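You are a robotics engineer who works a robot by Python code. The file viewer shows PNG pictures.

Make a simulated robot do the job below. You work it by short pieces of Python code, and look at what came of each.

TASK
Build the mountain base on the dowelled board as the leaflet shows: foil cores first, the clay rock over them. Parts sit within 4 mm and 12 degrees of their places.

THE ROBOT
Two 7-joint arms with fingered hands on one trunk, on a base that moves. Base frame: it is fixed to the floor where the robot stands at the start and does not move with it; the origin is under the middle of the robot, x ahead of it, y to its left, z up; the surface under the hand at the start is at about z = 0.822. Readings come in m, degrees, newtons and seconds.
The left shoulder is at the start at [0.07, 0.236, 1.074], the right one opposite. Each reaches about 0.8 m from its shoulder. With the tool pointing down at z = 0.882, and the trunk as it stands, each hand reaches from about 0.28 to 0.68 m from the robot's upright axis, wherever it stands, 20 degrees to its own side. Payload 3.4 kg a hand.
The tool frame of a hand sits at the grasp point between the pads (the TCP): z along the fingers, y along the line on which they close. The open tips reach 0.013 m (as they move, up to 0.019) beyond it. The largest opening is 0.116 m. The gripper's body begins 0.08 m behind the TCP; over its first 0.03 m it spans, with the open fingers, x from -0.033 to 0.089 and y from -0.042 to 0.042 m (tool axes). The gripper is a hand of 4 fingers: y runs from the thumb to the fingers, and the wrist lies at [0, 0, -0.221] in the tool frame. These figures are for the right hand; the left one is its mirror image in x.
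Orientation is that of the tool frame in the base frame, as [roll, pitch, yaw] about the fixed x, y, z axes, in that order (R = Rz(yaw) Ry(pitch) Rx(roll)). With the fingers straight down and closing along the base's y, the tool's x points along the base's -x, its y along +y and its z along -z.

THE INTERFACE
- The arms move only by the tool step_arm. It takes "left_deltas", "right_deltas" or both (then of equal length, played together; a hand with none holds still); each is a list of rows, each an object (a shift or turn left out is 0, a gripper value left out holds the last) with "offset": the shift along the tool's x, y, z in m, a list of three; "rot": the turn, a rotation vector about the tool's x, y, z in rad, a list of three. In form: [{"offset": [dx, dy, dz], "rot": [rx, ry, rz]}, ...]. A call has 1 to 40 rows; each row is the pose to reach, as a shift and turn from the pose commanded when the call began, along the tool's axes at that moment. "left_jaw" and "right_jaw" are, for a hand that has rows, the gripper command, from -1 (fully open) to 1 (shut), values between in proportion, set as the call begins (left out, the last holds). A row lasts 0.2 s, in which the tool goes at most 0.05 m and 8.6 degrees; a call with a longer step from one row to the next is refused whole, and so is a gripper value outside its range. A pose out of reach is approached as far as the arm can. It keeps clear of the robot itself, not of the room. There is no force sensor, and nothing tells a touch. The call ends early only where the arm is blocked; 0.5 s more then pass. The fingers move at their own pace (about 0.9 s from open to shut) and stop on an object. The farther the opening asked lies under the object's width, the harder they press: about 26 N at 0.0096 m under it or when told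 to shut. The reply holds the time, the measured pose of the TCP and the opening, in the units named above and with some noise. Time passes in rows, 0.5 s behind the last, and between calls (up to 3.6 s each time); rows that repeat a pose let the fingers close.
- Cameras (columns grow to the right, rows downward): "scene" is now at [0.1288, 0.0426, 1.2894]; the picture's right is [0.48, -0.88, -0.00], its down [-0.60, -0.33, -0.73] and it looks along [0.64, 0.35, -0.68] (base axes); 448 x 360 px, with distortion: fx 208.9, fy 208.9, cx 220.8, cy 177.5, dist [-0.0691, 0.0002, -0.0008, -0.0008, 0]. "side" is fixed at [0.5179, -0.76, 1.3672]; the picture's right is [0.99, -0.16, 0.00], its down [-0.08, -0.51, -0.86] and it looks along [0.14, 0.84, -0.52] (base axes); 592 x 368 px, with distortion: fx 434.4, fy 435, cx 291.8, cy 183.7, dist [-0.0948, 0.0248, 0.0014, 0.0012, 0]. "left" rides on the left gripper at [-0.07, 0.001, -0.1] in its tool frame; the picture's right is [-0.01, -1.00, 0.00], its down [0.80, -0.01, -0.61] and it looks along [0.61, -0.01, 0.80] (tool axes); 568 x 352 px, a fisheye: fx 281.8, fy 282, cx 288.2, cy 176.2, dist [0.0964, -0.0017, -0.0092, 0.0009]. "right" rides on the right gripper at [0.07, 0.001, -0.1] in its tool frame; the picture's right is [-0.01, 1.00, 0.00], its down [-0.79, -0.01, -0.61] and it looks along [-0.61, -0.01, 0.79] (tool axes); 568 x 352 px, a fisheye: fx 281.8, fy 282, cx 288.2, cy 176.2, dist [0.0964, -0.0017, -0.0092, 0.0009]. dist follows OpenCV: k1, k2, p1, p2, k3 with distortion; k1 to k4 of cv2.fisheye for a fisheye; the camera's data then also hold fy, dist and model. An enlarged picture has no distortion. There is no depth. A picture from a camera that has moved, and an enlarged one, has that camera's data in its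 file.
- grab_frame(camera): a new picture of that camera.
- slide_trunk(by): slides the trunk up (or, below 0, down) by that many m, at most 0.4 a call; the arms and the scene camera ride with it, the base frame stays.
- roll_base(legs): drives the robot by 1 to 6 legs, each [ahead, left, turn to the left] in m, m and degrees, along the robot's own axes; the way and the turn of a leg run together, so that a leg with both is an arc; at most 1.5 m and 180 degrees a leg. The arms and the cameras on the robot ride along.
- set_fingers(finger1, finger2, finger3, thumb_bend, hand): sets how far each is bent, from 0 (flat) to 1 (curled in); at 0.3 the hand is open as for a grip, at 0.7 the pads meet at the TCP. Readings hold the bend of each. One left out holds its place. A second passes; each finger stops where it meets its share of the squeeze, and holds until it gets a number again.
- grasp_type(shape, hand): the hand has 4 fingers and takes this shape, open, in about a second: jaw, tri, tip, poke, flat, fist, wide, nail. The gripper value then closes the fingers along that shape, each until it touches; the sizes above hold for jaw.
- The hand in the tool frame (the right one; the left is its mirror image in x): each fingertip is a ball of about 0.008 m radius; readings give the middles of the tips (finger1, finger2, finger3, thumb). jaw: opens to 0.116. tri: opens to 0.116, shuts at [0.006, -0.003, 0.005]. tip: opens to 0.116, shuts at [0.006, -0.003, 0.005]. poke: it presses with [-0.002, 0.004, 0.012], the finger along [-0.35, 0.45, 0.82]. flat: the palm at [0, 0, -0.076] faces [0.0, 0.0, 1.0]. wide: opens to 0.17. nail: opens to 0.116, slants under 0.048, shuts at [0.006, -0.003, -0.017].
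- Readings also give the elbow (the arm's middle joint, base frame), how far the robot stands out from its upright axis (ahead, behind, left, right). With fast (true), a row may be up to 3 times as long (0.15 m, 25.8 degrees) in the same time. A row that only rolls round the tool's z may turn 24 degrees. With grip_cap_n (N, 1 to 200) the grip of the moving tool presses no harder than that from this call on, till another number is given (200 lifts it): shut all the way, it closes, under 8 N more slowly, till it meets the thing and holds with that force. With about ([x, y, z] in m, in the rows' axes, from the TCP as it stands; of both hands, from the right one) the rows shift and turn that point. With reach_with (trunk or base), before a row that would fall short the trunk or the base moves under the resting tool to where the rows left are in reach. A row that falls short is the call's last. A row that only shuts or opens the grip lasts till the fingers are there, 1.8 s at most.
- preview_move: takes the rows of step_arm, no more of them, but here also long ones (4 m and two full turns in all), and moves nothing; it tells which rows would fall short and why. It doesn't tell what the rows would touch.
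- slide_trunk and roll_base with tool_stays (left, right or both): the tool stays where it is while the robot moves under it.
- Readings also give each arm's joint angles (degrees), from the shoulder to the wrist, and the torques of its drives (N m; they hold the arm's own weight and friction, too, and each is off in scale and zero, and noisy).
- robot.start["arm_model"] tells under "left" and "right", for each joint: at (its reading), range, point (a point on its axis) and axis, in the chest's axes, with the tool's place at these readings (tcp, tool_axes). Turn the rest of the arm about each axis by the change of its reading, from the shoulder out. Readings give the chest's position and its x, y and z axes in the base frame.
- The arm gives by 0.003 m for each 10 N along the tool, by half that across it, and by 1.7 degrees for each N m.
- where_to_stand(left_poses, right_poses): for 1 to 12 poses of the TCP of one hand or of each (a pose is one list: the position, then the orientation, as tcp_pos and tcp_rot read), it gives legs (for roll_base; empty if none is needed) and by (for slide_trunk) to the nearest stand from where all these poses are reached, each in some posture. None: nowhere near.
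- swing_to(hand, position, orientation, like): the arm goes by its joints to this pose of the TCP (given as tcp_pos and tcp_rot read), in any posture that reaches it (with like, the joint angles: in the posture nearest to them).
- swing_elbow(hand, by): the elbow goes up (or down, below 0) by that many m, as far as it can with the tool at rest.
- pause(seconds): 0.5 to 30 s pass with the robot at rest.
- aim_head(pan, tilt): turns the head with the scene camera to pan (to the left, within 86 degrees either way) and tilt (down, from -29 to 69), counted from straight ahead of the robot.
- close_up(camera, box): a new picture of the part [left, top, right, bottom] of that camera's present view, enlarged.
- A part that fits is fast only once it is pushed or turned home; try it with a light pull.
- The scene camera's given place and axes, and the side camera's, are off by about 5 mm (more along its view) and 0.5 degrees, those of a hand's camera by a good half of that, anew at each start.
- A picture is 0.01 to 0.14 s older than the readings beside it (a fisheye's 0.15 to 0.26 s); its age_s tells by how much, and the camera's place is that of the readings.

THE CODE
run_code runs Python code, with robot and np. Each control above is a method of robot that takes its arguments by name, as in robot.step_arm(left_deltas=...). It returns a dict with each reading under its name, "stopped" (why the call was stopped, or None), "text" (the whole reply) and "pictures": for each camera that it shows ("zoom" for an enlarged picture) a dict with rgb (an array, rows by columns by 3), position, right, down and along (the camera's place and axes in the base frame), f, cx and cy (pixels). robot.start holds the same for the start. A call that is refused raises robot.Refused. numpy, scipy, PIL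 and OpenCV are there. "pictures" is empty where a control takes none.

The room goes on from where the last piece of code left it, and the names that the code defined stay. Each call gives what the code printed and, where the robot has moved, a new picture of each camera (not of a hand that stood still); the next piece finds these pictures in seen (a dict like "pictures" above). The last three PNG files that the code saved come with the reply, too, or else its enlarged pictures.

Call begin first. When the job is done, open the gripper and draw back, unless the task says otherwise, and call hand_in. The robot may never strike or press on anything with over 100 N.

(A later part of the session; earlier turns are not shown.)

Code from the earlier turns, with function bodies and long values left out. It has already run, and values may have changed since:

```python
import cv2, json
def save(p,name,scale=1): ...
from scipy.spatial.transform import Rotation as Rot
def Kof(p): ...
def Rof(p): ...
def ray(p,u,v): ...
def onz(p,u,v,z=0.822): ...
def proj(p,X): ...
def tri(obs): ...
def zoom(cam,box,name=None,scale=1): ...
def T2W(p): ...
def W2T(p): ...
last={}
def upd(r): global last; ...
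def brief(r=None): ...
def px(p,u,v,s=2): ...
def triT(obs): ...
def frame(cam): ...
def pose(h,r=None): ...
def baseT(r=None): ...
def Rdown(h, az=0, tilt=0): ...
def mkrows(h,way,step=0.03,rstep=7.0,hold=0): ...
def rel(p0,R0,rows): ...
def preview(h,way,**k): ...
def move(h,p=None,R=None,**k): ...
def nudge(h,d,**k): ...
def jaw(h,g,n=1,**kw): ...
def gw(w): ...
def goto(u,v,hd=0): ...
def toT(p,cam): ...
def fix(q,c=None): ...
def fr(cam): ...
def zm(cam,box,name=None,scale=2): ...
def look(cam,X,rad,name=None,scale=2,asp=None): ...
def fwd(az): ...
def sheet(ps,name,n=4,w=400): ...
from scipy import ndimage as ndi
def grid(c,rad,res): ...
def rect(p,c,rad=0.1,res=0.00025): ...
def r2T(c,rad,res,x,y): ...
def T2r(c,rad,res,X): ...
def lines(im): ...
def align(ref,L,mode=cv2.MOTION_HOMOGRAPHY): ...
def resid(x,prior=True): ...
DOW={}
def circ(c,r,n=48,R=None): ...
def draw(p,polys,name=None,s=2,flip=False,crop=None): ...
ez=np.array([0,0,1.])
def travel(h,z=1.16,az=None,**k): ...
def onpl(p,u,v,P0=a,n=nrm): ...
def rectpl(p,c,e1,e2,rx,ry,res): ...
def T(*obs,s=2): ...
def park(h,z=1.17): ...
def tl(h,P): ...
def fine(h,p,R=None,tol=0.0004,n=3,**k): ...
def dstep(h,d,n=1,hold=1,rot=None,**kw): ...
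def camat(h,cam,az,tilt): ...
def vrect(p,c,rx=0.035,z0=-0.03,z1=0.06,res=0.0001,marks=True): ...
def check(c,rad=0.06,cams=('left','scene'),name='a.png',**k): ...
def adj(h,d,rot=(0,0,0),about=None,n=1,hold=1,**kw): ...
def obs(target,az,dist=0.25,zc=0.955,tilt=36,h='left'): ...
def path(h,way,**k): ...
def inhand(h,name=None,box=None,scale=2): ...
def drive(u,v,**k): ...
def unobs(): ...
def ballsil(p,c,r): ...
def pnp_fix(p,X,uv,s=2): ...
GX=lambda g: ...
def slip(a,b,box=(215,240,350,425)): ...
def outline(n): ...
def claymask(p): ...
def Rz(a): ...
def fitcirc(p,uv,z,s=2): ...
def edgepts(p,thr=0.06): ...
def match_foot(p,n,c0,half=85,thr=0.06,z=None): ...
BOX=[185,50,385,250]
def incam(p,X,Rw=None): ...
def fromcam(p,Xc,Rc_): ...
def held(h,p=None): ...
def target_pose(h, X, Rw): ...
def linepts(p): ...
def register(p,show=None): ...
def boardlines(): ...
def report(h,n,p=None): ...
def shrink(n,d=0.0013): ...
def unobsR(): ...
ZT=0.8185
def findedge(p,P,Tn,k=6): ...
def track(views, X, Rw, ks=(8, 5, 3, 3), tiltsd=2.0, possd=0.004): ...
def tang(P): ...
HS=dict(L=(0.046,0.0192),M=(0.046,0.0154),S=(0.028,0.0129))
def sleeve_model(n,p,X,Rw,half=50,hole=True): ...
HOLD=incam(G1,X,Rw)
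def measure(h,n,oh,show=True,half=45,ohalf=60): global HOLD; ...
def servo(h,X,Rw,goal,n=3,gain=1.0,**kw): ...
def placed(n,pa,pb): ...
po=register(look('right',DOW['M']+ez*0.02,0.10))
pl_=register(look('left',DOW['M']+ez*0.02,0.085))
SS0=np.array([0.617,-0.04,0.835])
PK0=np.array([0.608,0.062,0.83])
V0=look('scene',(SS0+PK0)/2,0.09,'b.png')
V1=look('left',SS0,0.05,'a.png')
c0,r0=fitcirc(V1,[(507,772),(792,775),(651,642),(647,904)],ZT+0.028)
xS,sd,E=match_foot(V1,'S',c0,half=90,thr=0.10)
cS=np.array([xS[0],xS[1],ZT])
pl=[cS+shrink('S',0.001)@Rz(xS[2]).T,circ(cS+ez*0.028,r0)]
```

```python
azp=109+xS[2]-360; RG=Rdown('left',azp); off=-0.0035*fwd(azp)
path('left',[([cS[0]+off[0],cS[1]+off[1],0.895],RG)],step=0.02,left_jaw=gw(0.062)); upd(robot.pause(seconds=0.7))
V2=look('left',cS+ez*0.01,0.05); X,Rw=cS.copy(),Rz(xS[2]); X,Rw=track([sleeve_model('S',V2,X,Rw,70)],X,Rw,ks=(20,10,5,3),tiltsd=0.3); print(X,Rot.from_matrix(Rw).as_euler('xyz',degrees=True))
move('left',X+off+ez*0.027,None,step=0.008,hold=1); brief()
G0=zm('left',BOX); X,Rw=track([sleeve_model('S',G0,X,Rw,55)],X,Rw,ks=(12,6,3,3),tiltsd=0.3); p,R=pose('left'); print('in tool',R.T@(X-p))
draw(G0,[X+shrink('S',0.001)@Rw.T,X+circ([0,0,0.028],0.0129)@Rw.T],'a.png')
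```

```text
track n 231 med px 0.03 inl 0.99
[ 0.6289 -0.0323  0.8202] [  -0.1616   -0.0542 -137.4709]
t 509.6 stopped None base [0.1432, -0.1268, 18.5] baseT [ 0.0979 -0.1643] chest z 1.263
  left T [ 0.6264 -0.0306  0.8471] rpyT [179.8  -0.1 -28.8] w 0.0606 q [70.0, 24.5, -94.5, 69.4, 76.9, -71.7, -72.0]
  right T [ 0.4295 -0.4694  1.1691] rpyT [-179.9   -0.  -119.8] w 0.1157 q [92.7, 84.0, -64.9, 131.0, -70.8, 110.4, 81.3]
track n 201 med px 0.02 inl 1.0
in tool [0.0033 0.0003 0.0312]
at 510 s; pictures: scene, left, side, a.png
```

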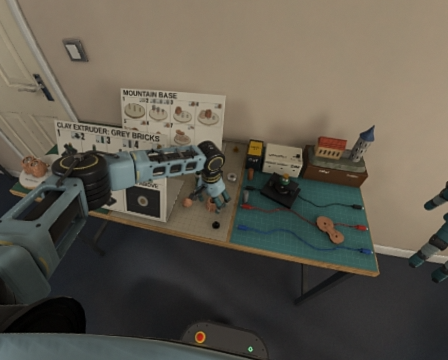

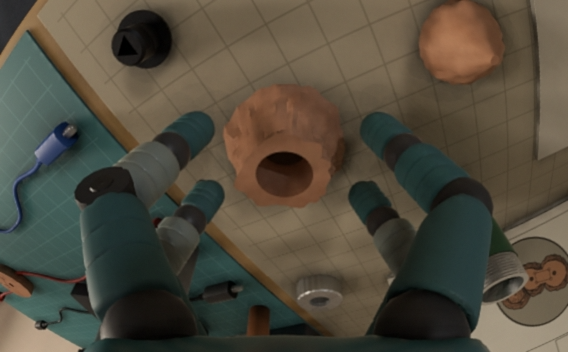

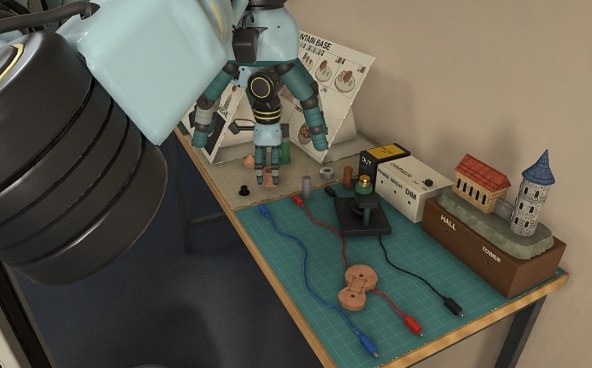

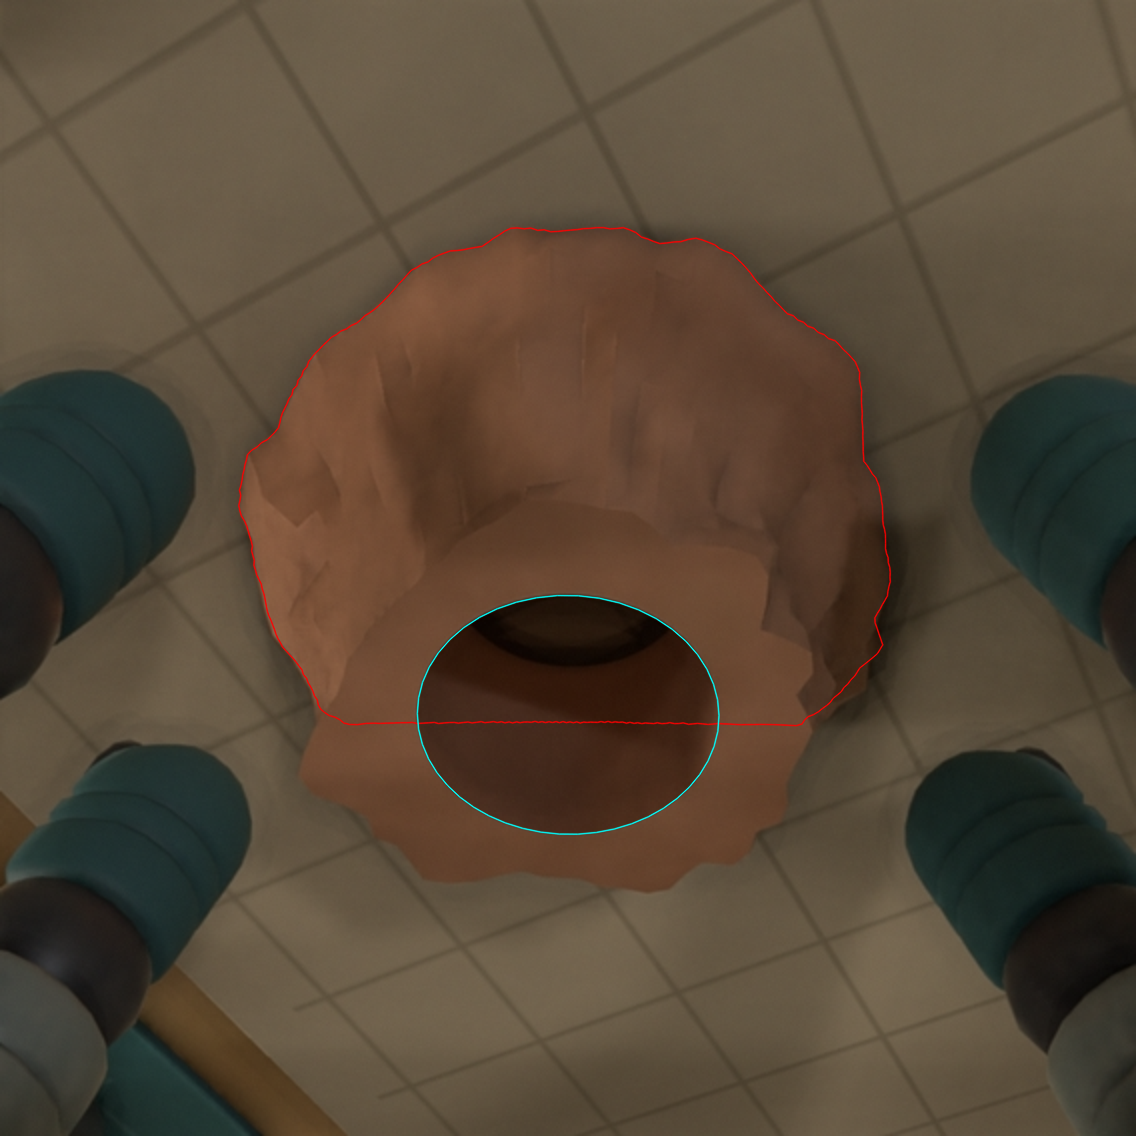

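```python
dstep('left',[0,0,-0.002]); G0=zm('left',BOX)
r=jaw('left',1,grip_cap_n=14); upd(robot.pause(seconds=0.7)); print(last['left_width'],last['left_fingertips'])
def refit(h,n,half=40,ks=(12,6,3,3)):
    global HOLD
    p=zm(h,BOX); X,Rw=held(h,p); X,Rw=track([sleeve_model(n,p,X,Rw,half)],X,Rw,ks=ks); HOLD=incam(p,X,Rw); tp,R=pose(h)
    print('in tool mm',(R.T@(X-tp)*1000).round(2),'rpy',Rot.from_matrix(Rw).as_euler('xyz',degrees=True).round(2)); return p
HOLD=incam(G0,X,Rw); G1=refit('left','S')
print(dstep('left',[0,0,0.02],n=5)); G2=refit('left','S'); upd(robot.pause(seconds=3)); G3=refit('left','S'); print(last['left_width'],last['left_fingertips'])
save(np.hstack([G0['rgb'],G1['rgb'],G3['rgb']]),'a.png',1.0)
```

```text
0.0324 [[-0.019, 0.0201, 0.0039], [0.0187, 0.029, 0.004], [0.0189, -0.026, 0.0034], [-0.0191, -0.0191, 0.0034]]
track n 171 med px 0.03 inl 1.0
in tool mm [ 2.96  1.23 26.58] rpy [  -0.32    0.08 -135.67]
[ 0.0001 -0.0003  0.0208]
track n 171 med px 0.21 inl 1.0
in tool mm [ 2.84  1.35 30.13] rpy [   1.26    1.09 -135.77]
track n 171 med px 0.22 inl 1.0
in tool mm [ 2.87  1.31 30.1 ] rpy [   1.4     1.04 -135.74]
0.0318 [[-0.0182, 0.0192, 0.0037], [0.0187, 0.029, 0.004], [0.0186, -0.0274, 0.0041], [-0.0191, -0.0191, 0.0034]]
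at 517 s; pictures: scene, left, side, a.png
```

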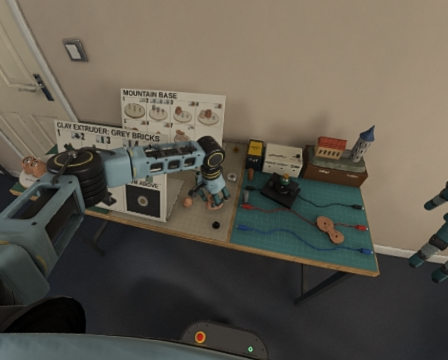

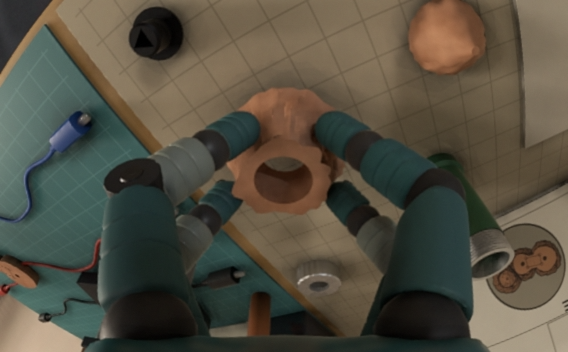

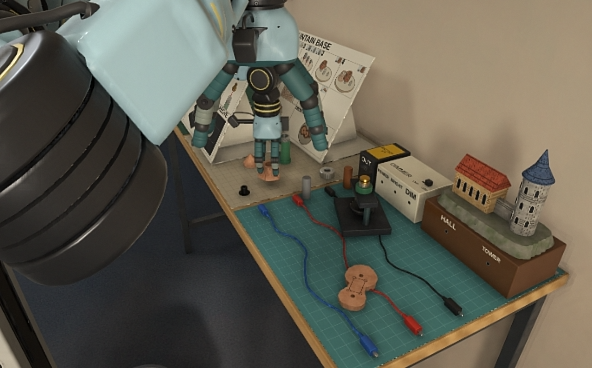

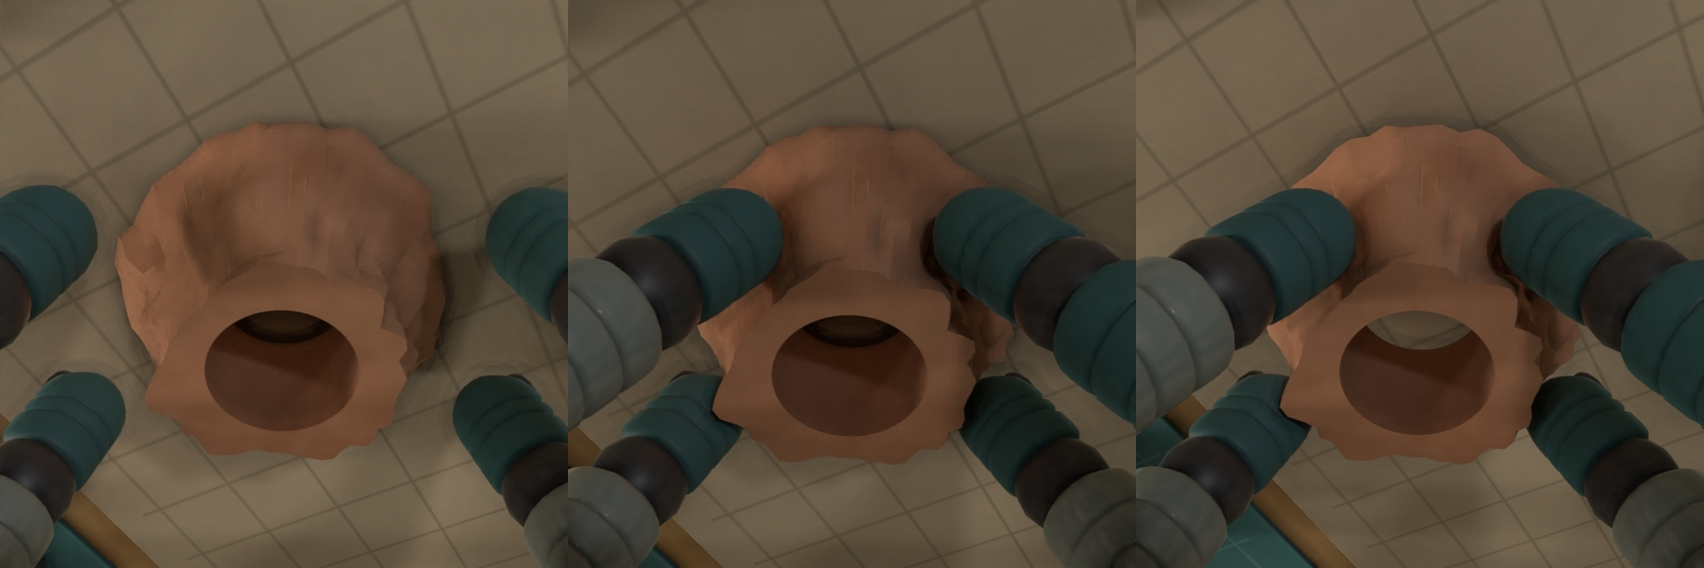

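```python
def findedge(p,P,Tn,k=6):
    uv=proj(p,P); uv2=proj(p,P+Tn*0.0005); t=uv2-uv; t/=np.linalg.norm(t,axis=1)[:,None]+1e-9; n=np.c_[-t[:,1],t[:,0]]
    if 'lg3' not in p:
        lg=cv2.GaussianBlur(np.log(p['rgb'].astype(np.float32)+12),(0,0),0.9); p['lg3']=[ndi.spline_filter(lg[...,c],3) for c in range(3)]
    s=np.arange(-k,k+0.01,0.125); Q=uv[:,None]+n[:,None]*s[None,:,None]
    V=np.stack([ndi.map_coordinates(p['lg3'][c],[Q[...,1],Q[...,0]],order=3,prefilter=False,mode='nearest') for c in range(3)],-1)
    G=np.gradient(V,axis=1)*2; g=np.sqrt((G.mean(-1))**2+16*((G-G.mean(-1,keepdims=True))**2).mean(-1))*np.exp(-0.5*(s/(1.5*k))**2)
    i=g.argmax(1); Hh,Ww=p['rgb'].shape[:2]
    ok=(g.max(1)>0.006)&(i>0)&(i<len(s)-1)&(uv[:,0]>5)&(uv[:,1]>5)&(uv[:,0]<Ww-5)&(uv[:,1]<Hh-5)
    return uv+n*s[i][:,None],n,ok
refit('left','S')
p,R=pose('left')
path('left',[([p[0],p[1],0.96],None),([0.56,-0.02,1.06],Rdown('left',0))],step=0.02); upd(robot.pause(seconds=2))
G4=refit('left','S'); h_=HOLD[0].copy()
save(np.hstack([G3['rgb'],G4['rgb']]),'a.png',1.3)
```

```text
track n 171 med px 0.13 inl 1.0
in tool mm [ 2.87  1.32 30.09] rpy [   1.43    1.03 -135.82]
track n 167 med px 0.14 inl 0.96
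in tool mm [ 3.99  0.88 29.25] rpy [   2.55    0.92 -107.59]
at 522 s; pictures: scene, left, side, a.png
```

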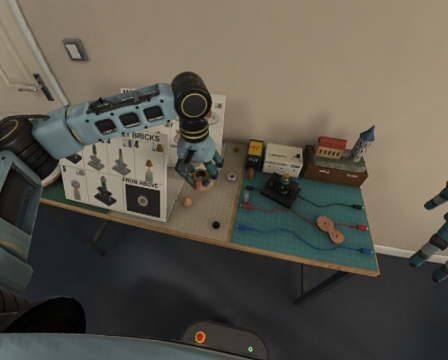

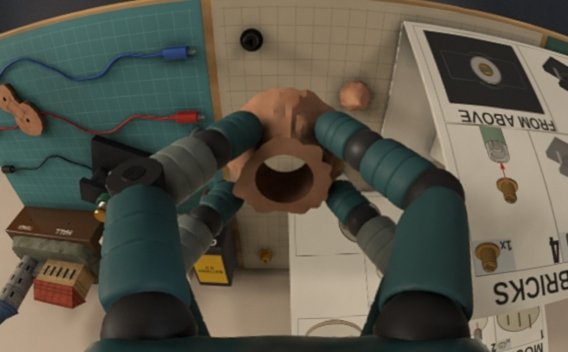

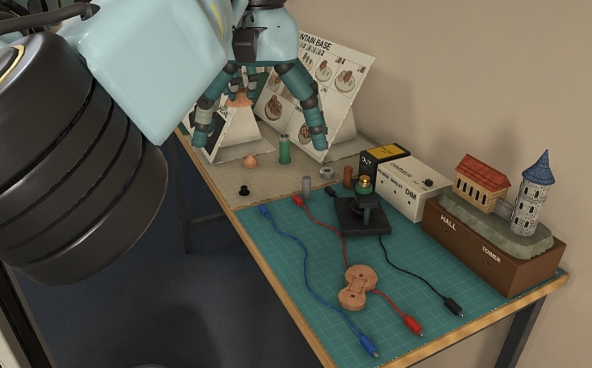

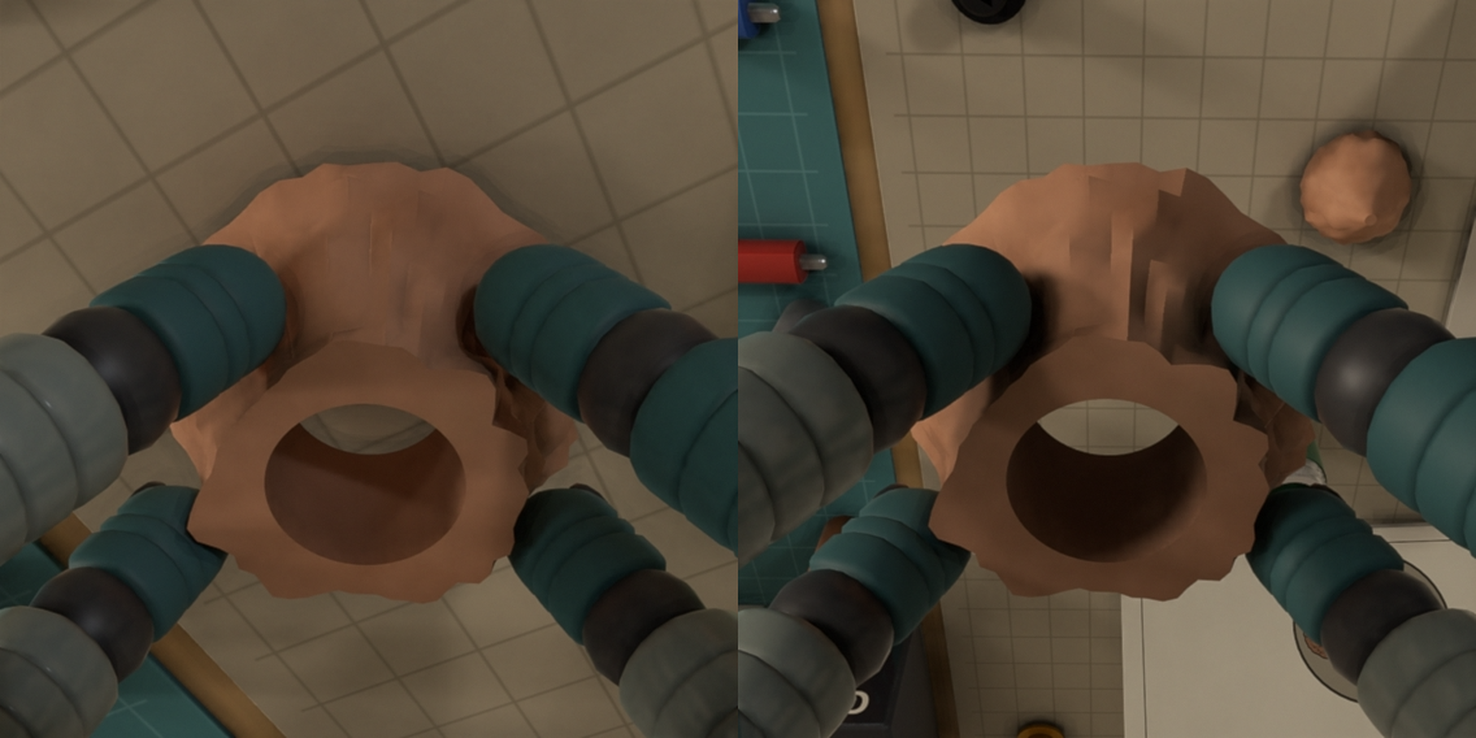

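```python
path('left',[([0.48,0.08,1.17],Rdown('left',50))],step=0.025)
drive(0.10,0.66)
G5=refit('left','S')
upd(robot.aim_head(pan=0,tilt=52))
topS=DOW['S']+ez*0.026
pt,Rt=target_pose('left',DOW['S']+ez*0.062,np.eye(3)); print(pt)
wl=[([0.55,0.80,1.12],Rt),(pt+ez*0.07,None),(pt,None)]
t=preview('left',wl+[(pt-ez*0.062,None)]); print(t[:200]); assert 'every row' in t
wr=[([0.44,0.48,1.08],Rdown('right',25)),obs(topS,14,0.29,0.965,24,'right')]
t=preview('right',wr); print(t[:300]); assert 'every row' in t
path('right',wr); path('left',wl,step=0.025); upd(robot.pause(seconds=0.7)); brief()
G6=refit('left','S')
X,Rw=measure('left','S','right',half=38)
```

```text
t 530.8 stopped None base [-0.1059, 0.6536, 19.0] baseT [0.0978 0.6549] chest z 1.259
  left T [0.476  0.9038 1.1701] rpyT [179.9   0.   50.3] w 0.0305 q [99.9, 64.7, -75.7, 120.2, 105.9, -107.6, 17.7]
  right T [0.4298 0.3564 1.1688] rpyT [ 180.     0.  -119.6] w 0.1157 q [93.0, 83.6, -64.7, 130.6, -70.6, 110.7, 81.4]
track n 171 med px 0.13 inl 1.0
in tool mm [ 4.62  1.48 28.67] rpy [  2.24   1.4  -57.24]
[0.6197 0.6596 0.9433]
every row is in reach
left fingertips at the last pose, as now bent (base frame): [[0.415, 0.811, 0.877], [0.402, 0.848, 0.875], [0.358, 0.817, 0.875], [0.386, 0.79, 0.876]]
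every row is in reach
right fingertips at the last pose, as now bent (base frame): [[0.185, 0.77, 0.89], [0.215, 0.789, 0.906], [0.284, 0.676, 0.906], [0.255, 0.658, 0.89]]
t 541.6 stopped None base [-0.1059, 0.6536, 19.0] baseT [0.0978 0.6549] chest z 1.2621
  left T [0.62   0.6598 0.9414] rpyT [179.4   2.5 107.4] w 0.0293 q [80.5, 8.5, -94.3, 67.9, 83.2, -78.7, 76.5]
  right T [0.4413 0.616  0.9042] rpyT [-179.8   23.9 -166.1] w 0.1157 q [52.6, 35.1, -92.6, 130.6, -152.8, 88.8, 172.7]
track n 170 med px 0.13 inl 1.0
in tool mm [ 3.3   0.33 29.79] rpy [-0.14  0.93 -0.64]
register left 1537 inl 1.0 shift mm [-0.91  0.32 -0.76] yaw 0.02
register right 1964 inl 0.88 shift mm [-2.85 -2.48  1.87] yaw 0.35
track n 287 med px 0.25 inl 0.95
foot - dowel mm [-1.71 -1.13 58.56] rot [ 0.18  1.47 -0.5 ]
at 542 s; pictures: scene, right, left, side, a.png, b.png
```

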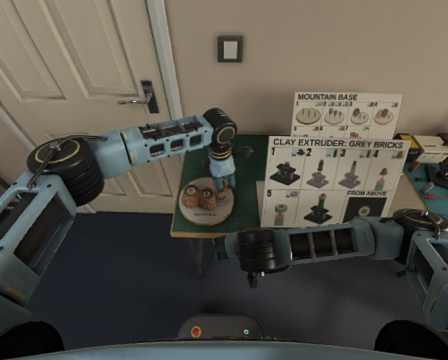

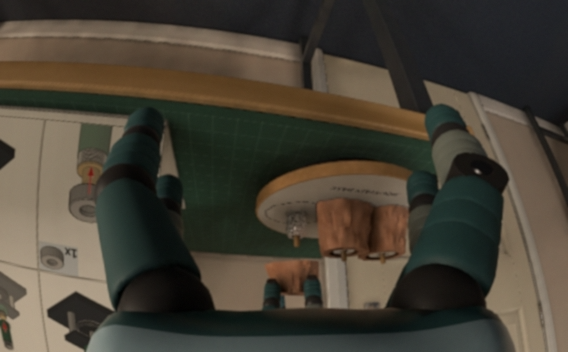

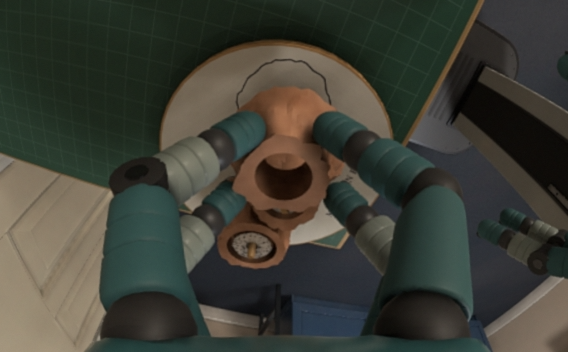

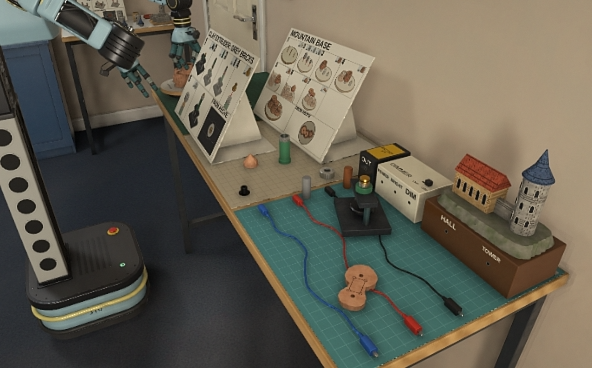

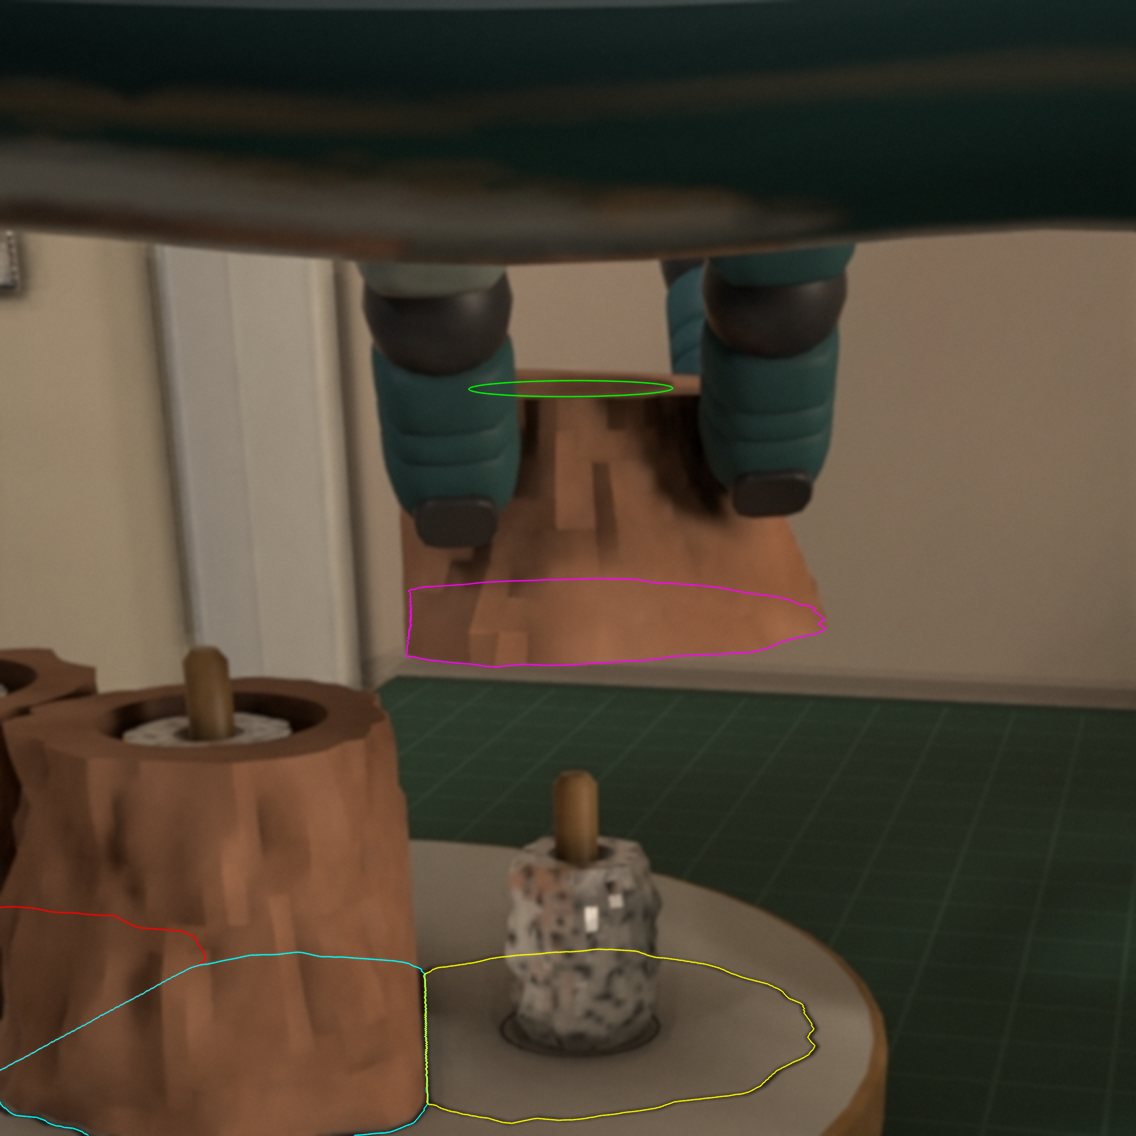

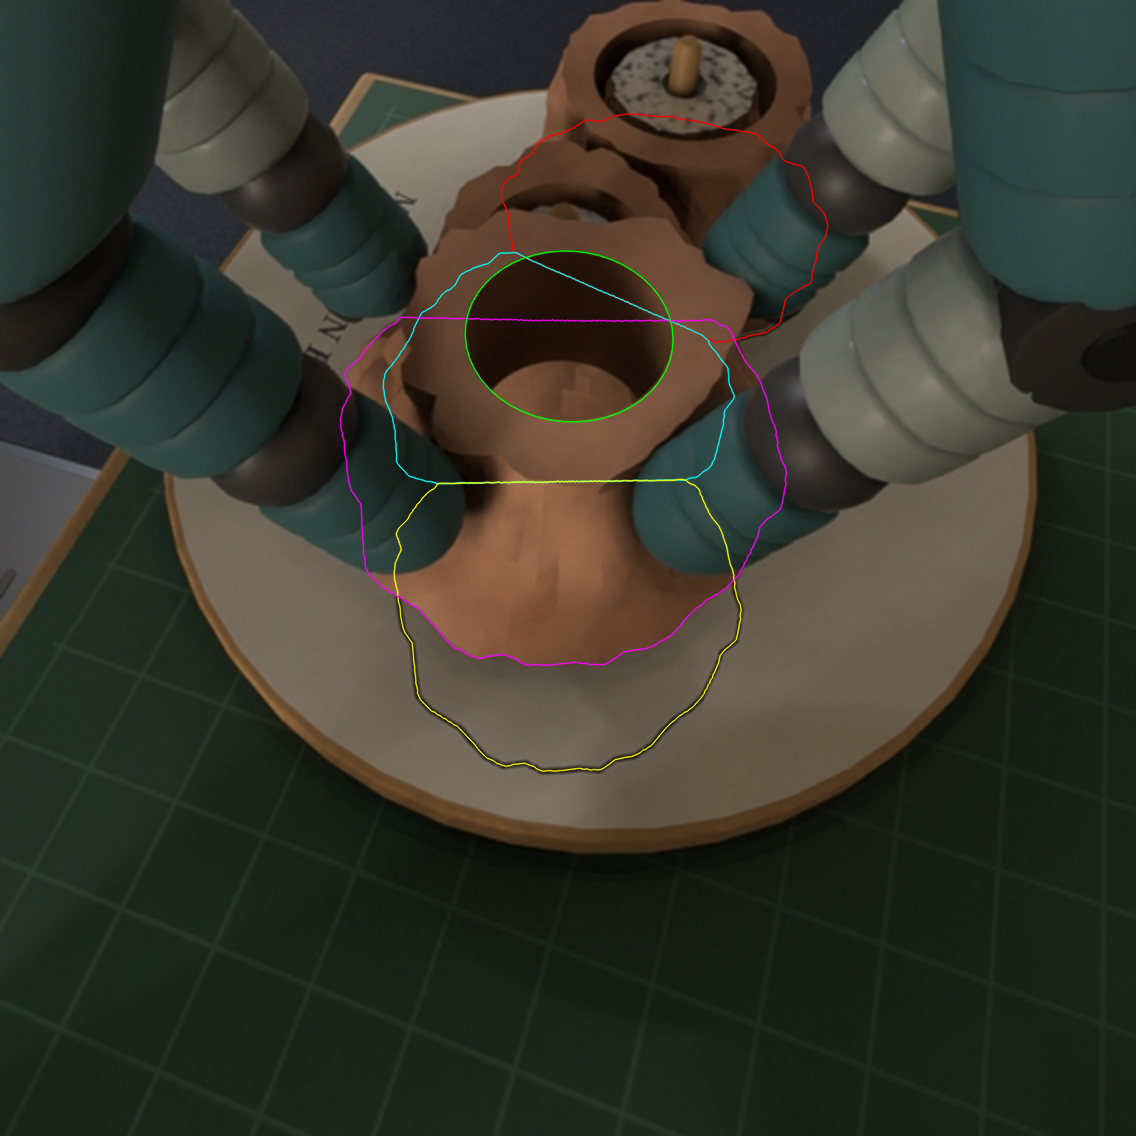

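```python
bias=fwd(-71)*0.0007
servo('left',X,Rw,DOW['S']+bias+ez*0.050,n=3); upd(robot.pause(seconds=0.4))
X,Rw=measure('left','S','right',half=38)
for zt in(0.031,0.018):
    g=DOW['S']+bias*(1 if zt>0.02 else 0.6)+ez*zt
    d=g-X; dstep('left',[d[0]*0.8,d[1]*0.8,d[2]],n=int(abs(d[2])/0.0025)+1); upd(robot.pause(seconds=0.4))
    X,Rw=measure('left','S','right',half=38); print(last['left_fingertips'])
    if abs(X[2]-g[2])>0.002 or np.degrees(Rot.from_matrix(Rw).magnitude())>2.5: print('lag'); break
```

```text
Traceback (most recent call last):
  File "code82", line 3, in <module>
    servo('left',X,Rw,DOW['S']+bias+ez*0.050,n=3); upd(robot.pause(seconds=0.4))
                                                       ~~~~~~~~~~~^^^^^^^^^^^^^
Refused: 0.4 is not a number from 0.5 to 30
at 543 s; pictures: scene, left, side
```

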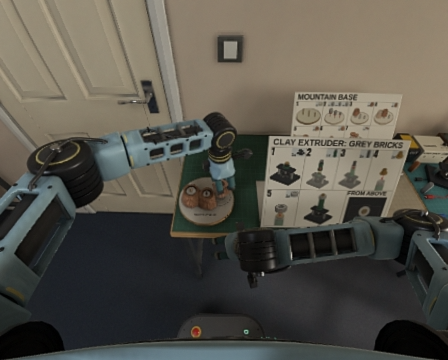

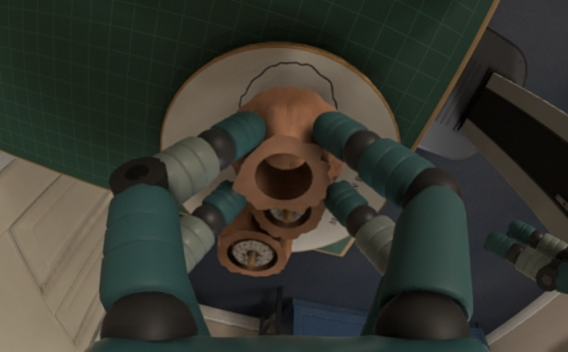

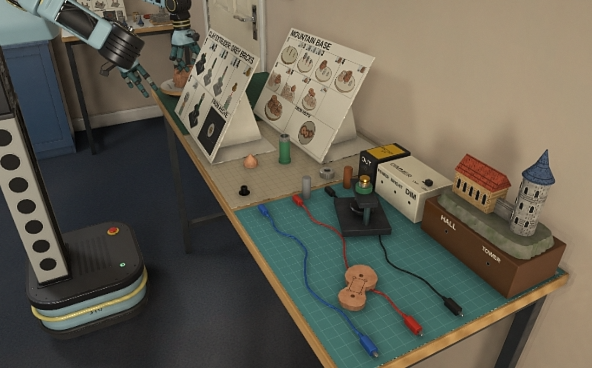

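```python
upd(robot.pause(seconds=0.5))
X,Rw=measure('left','S','right',half=38)
for zt in(0.031,0.018):
    g=DOW['S']+bias*(1 if zt>0.02 else 0.6)+ez*zt
    d=g-X; dstep('left',[d[0]*0.8,d[1]*0.8,d[2]],n=int(abs(d[2])/0.0025)+1); upd(robot.pause(seconds=0.5))
    X,Rw=measure('left','S','right',half=38); print(last['left_fingertips'])
    if abs(X[2]-g[2])>0.002 or np.degrees(Rot.from_matrix(Rw).magnitude())>2.5: print('lag'); break
```

```text
register left 1555 inl 0.98 shift mm [-0.9   0.54 -1.4 ] yaw 0.05
register right 2096 inl 0.9 shift mm [-2.94 -2.45  1.94] yaw 0.37
track n 286 med px 0.14 inl 0.95
foot - dowel mm [ 0.2  -0.52 50.13] rot [ 0.08 -0.18 -0.19]
register left 1723 inl 1.0 shift mm [-0.21  0.52 -1.72] yaw 0.03
register right 2616 inl 0.94 shift mm [-2.89 -3.58  2.01] yaw 0.59
track n 286 med px 0.25 inl 0.9
foot - dowel mm [ 0.72 -1.15 31.32] rot [ 0.32 -0.59 -0.49]
[[-0.0187, 0.017, 0.0037], [0.0186, 0.0272, 0.0043], [0.0181, -0.0259, 0.0035], [-0.0189, -0.0173, 0.0046]]
register left 1766 inl 0.92 shift mm [-2.17  0.33 -1.2 ] yaw 0.08
register right 2242 inl 0.98 shift mm [-2.54 -3.32  1.81] yaw 0.55
track n 287 med px 0.24 inl 0.95
foot - dowel mm [ 0.4  -0.54 17.55] rot [-0.26 -1.05 -1.01]
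[[-0.0187, 0.017, 0.0037], [0.0186, 0.0272, 0.0043], [0.0181, -0.0259, 0.0035], [-0.0189, -0.0173, 0.0046]]
at 549 s; pictures: scene, left, side, a.png, b.png
```

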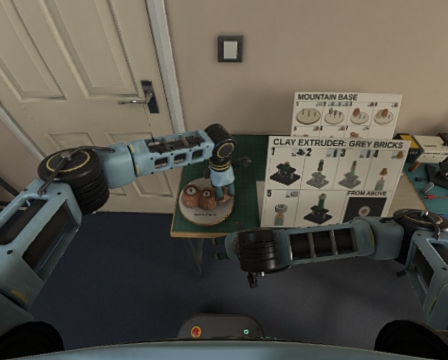

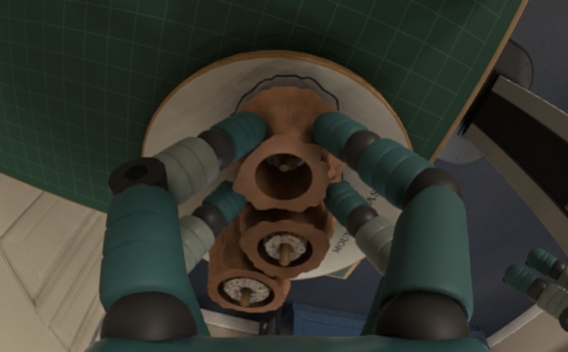

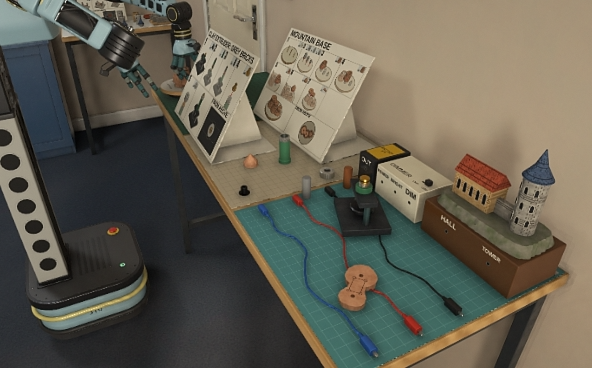

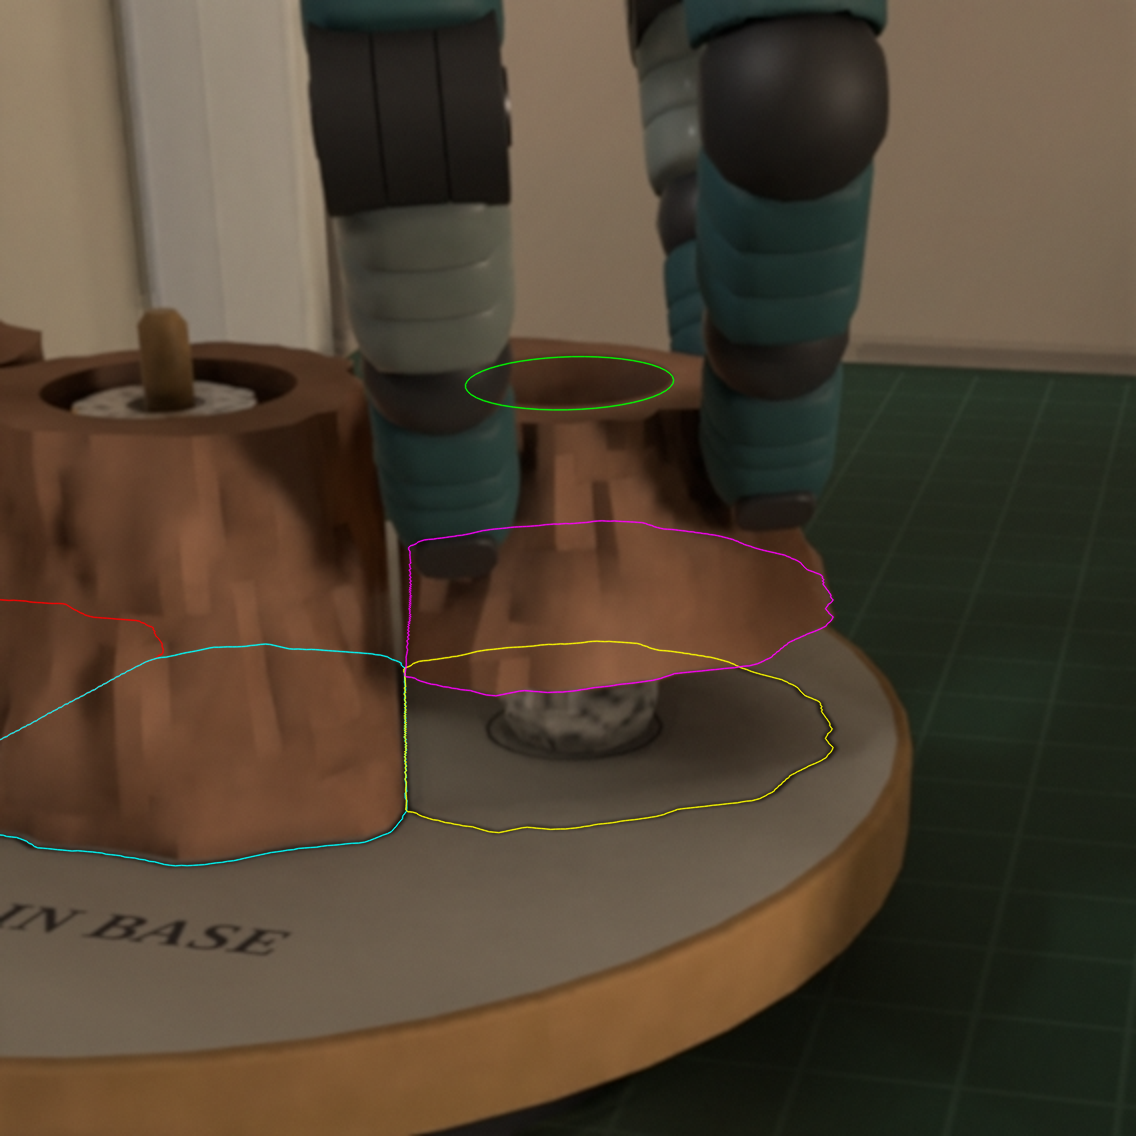

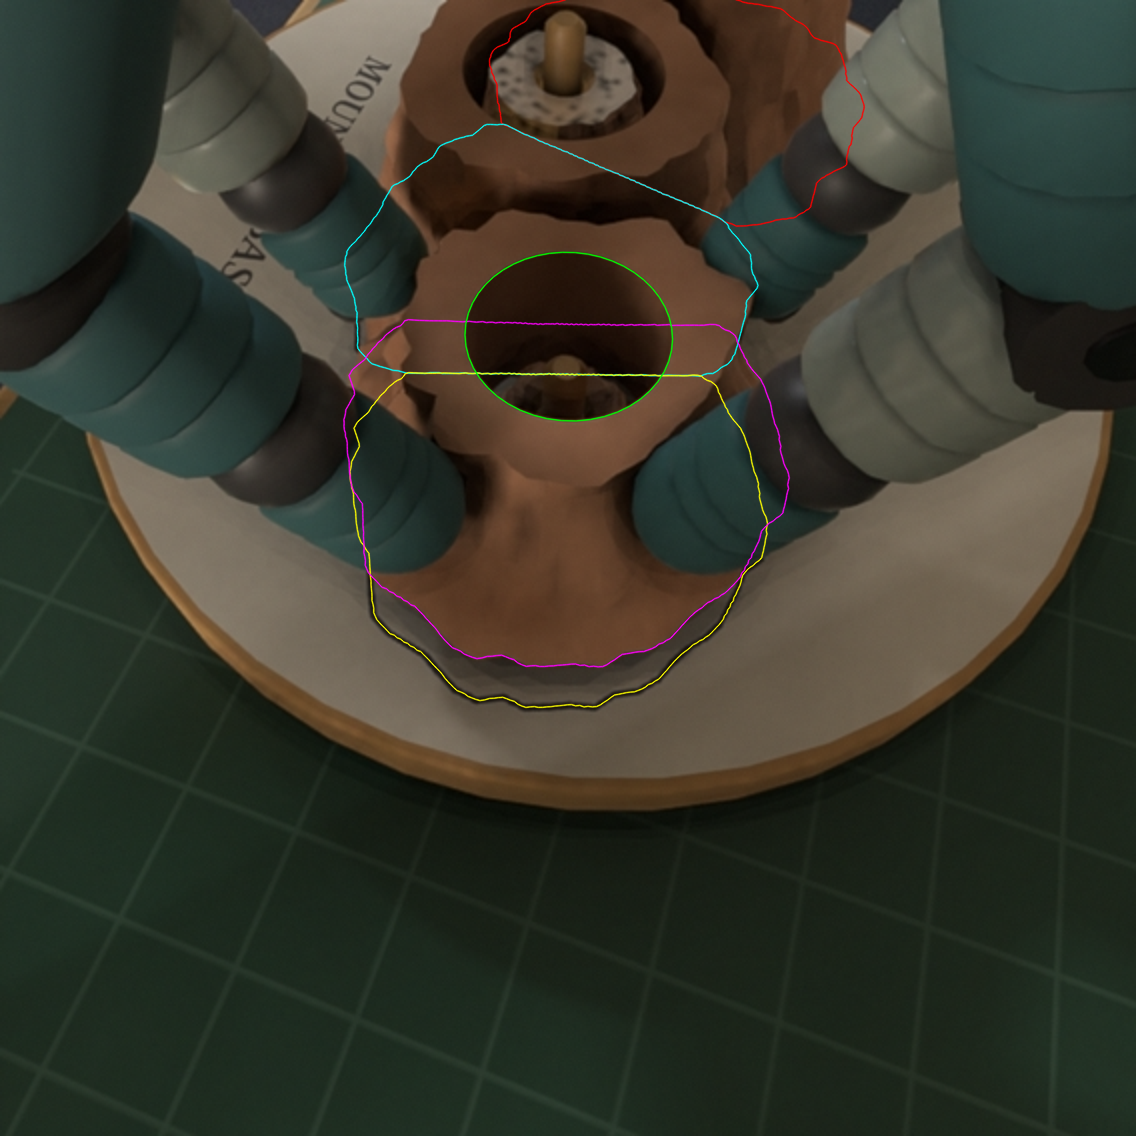

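```python
adj('left',[-0.0002,0.0002,-0.0145],rot=(0,0,0.6),about=X-pose('left')[0],n=7); upd(robot.pause(seconds=0.5))
X,Rw=measure('left','S','right',half=38); print(last['left_fingertips'])
```

```text
register left 1781 inl 0.93 shift mm [-1.74  1.01 -1.82] yaw 0.14
register right 828 inl 0.98 shift mm [-0.67 -2.17  0.8 ] yaw 0.53
track n 284 med px 0.13 inl 0.95
foot - dowel mm [0.49 0.32 2.54] rot [-0.22 -1.19  0.01]
[[-0.0187, 0.017, 0.0037], [0.0186, 0.0272, 0.0043], [0.0192, -0.0246, 0.0034], [-0.0189, -0.0173, 0.0046]]
at 552 s; pictures: scene, left, side, a.png, b.png
```

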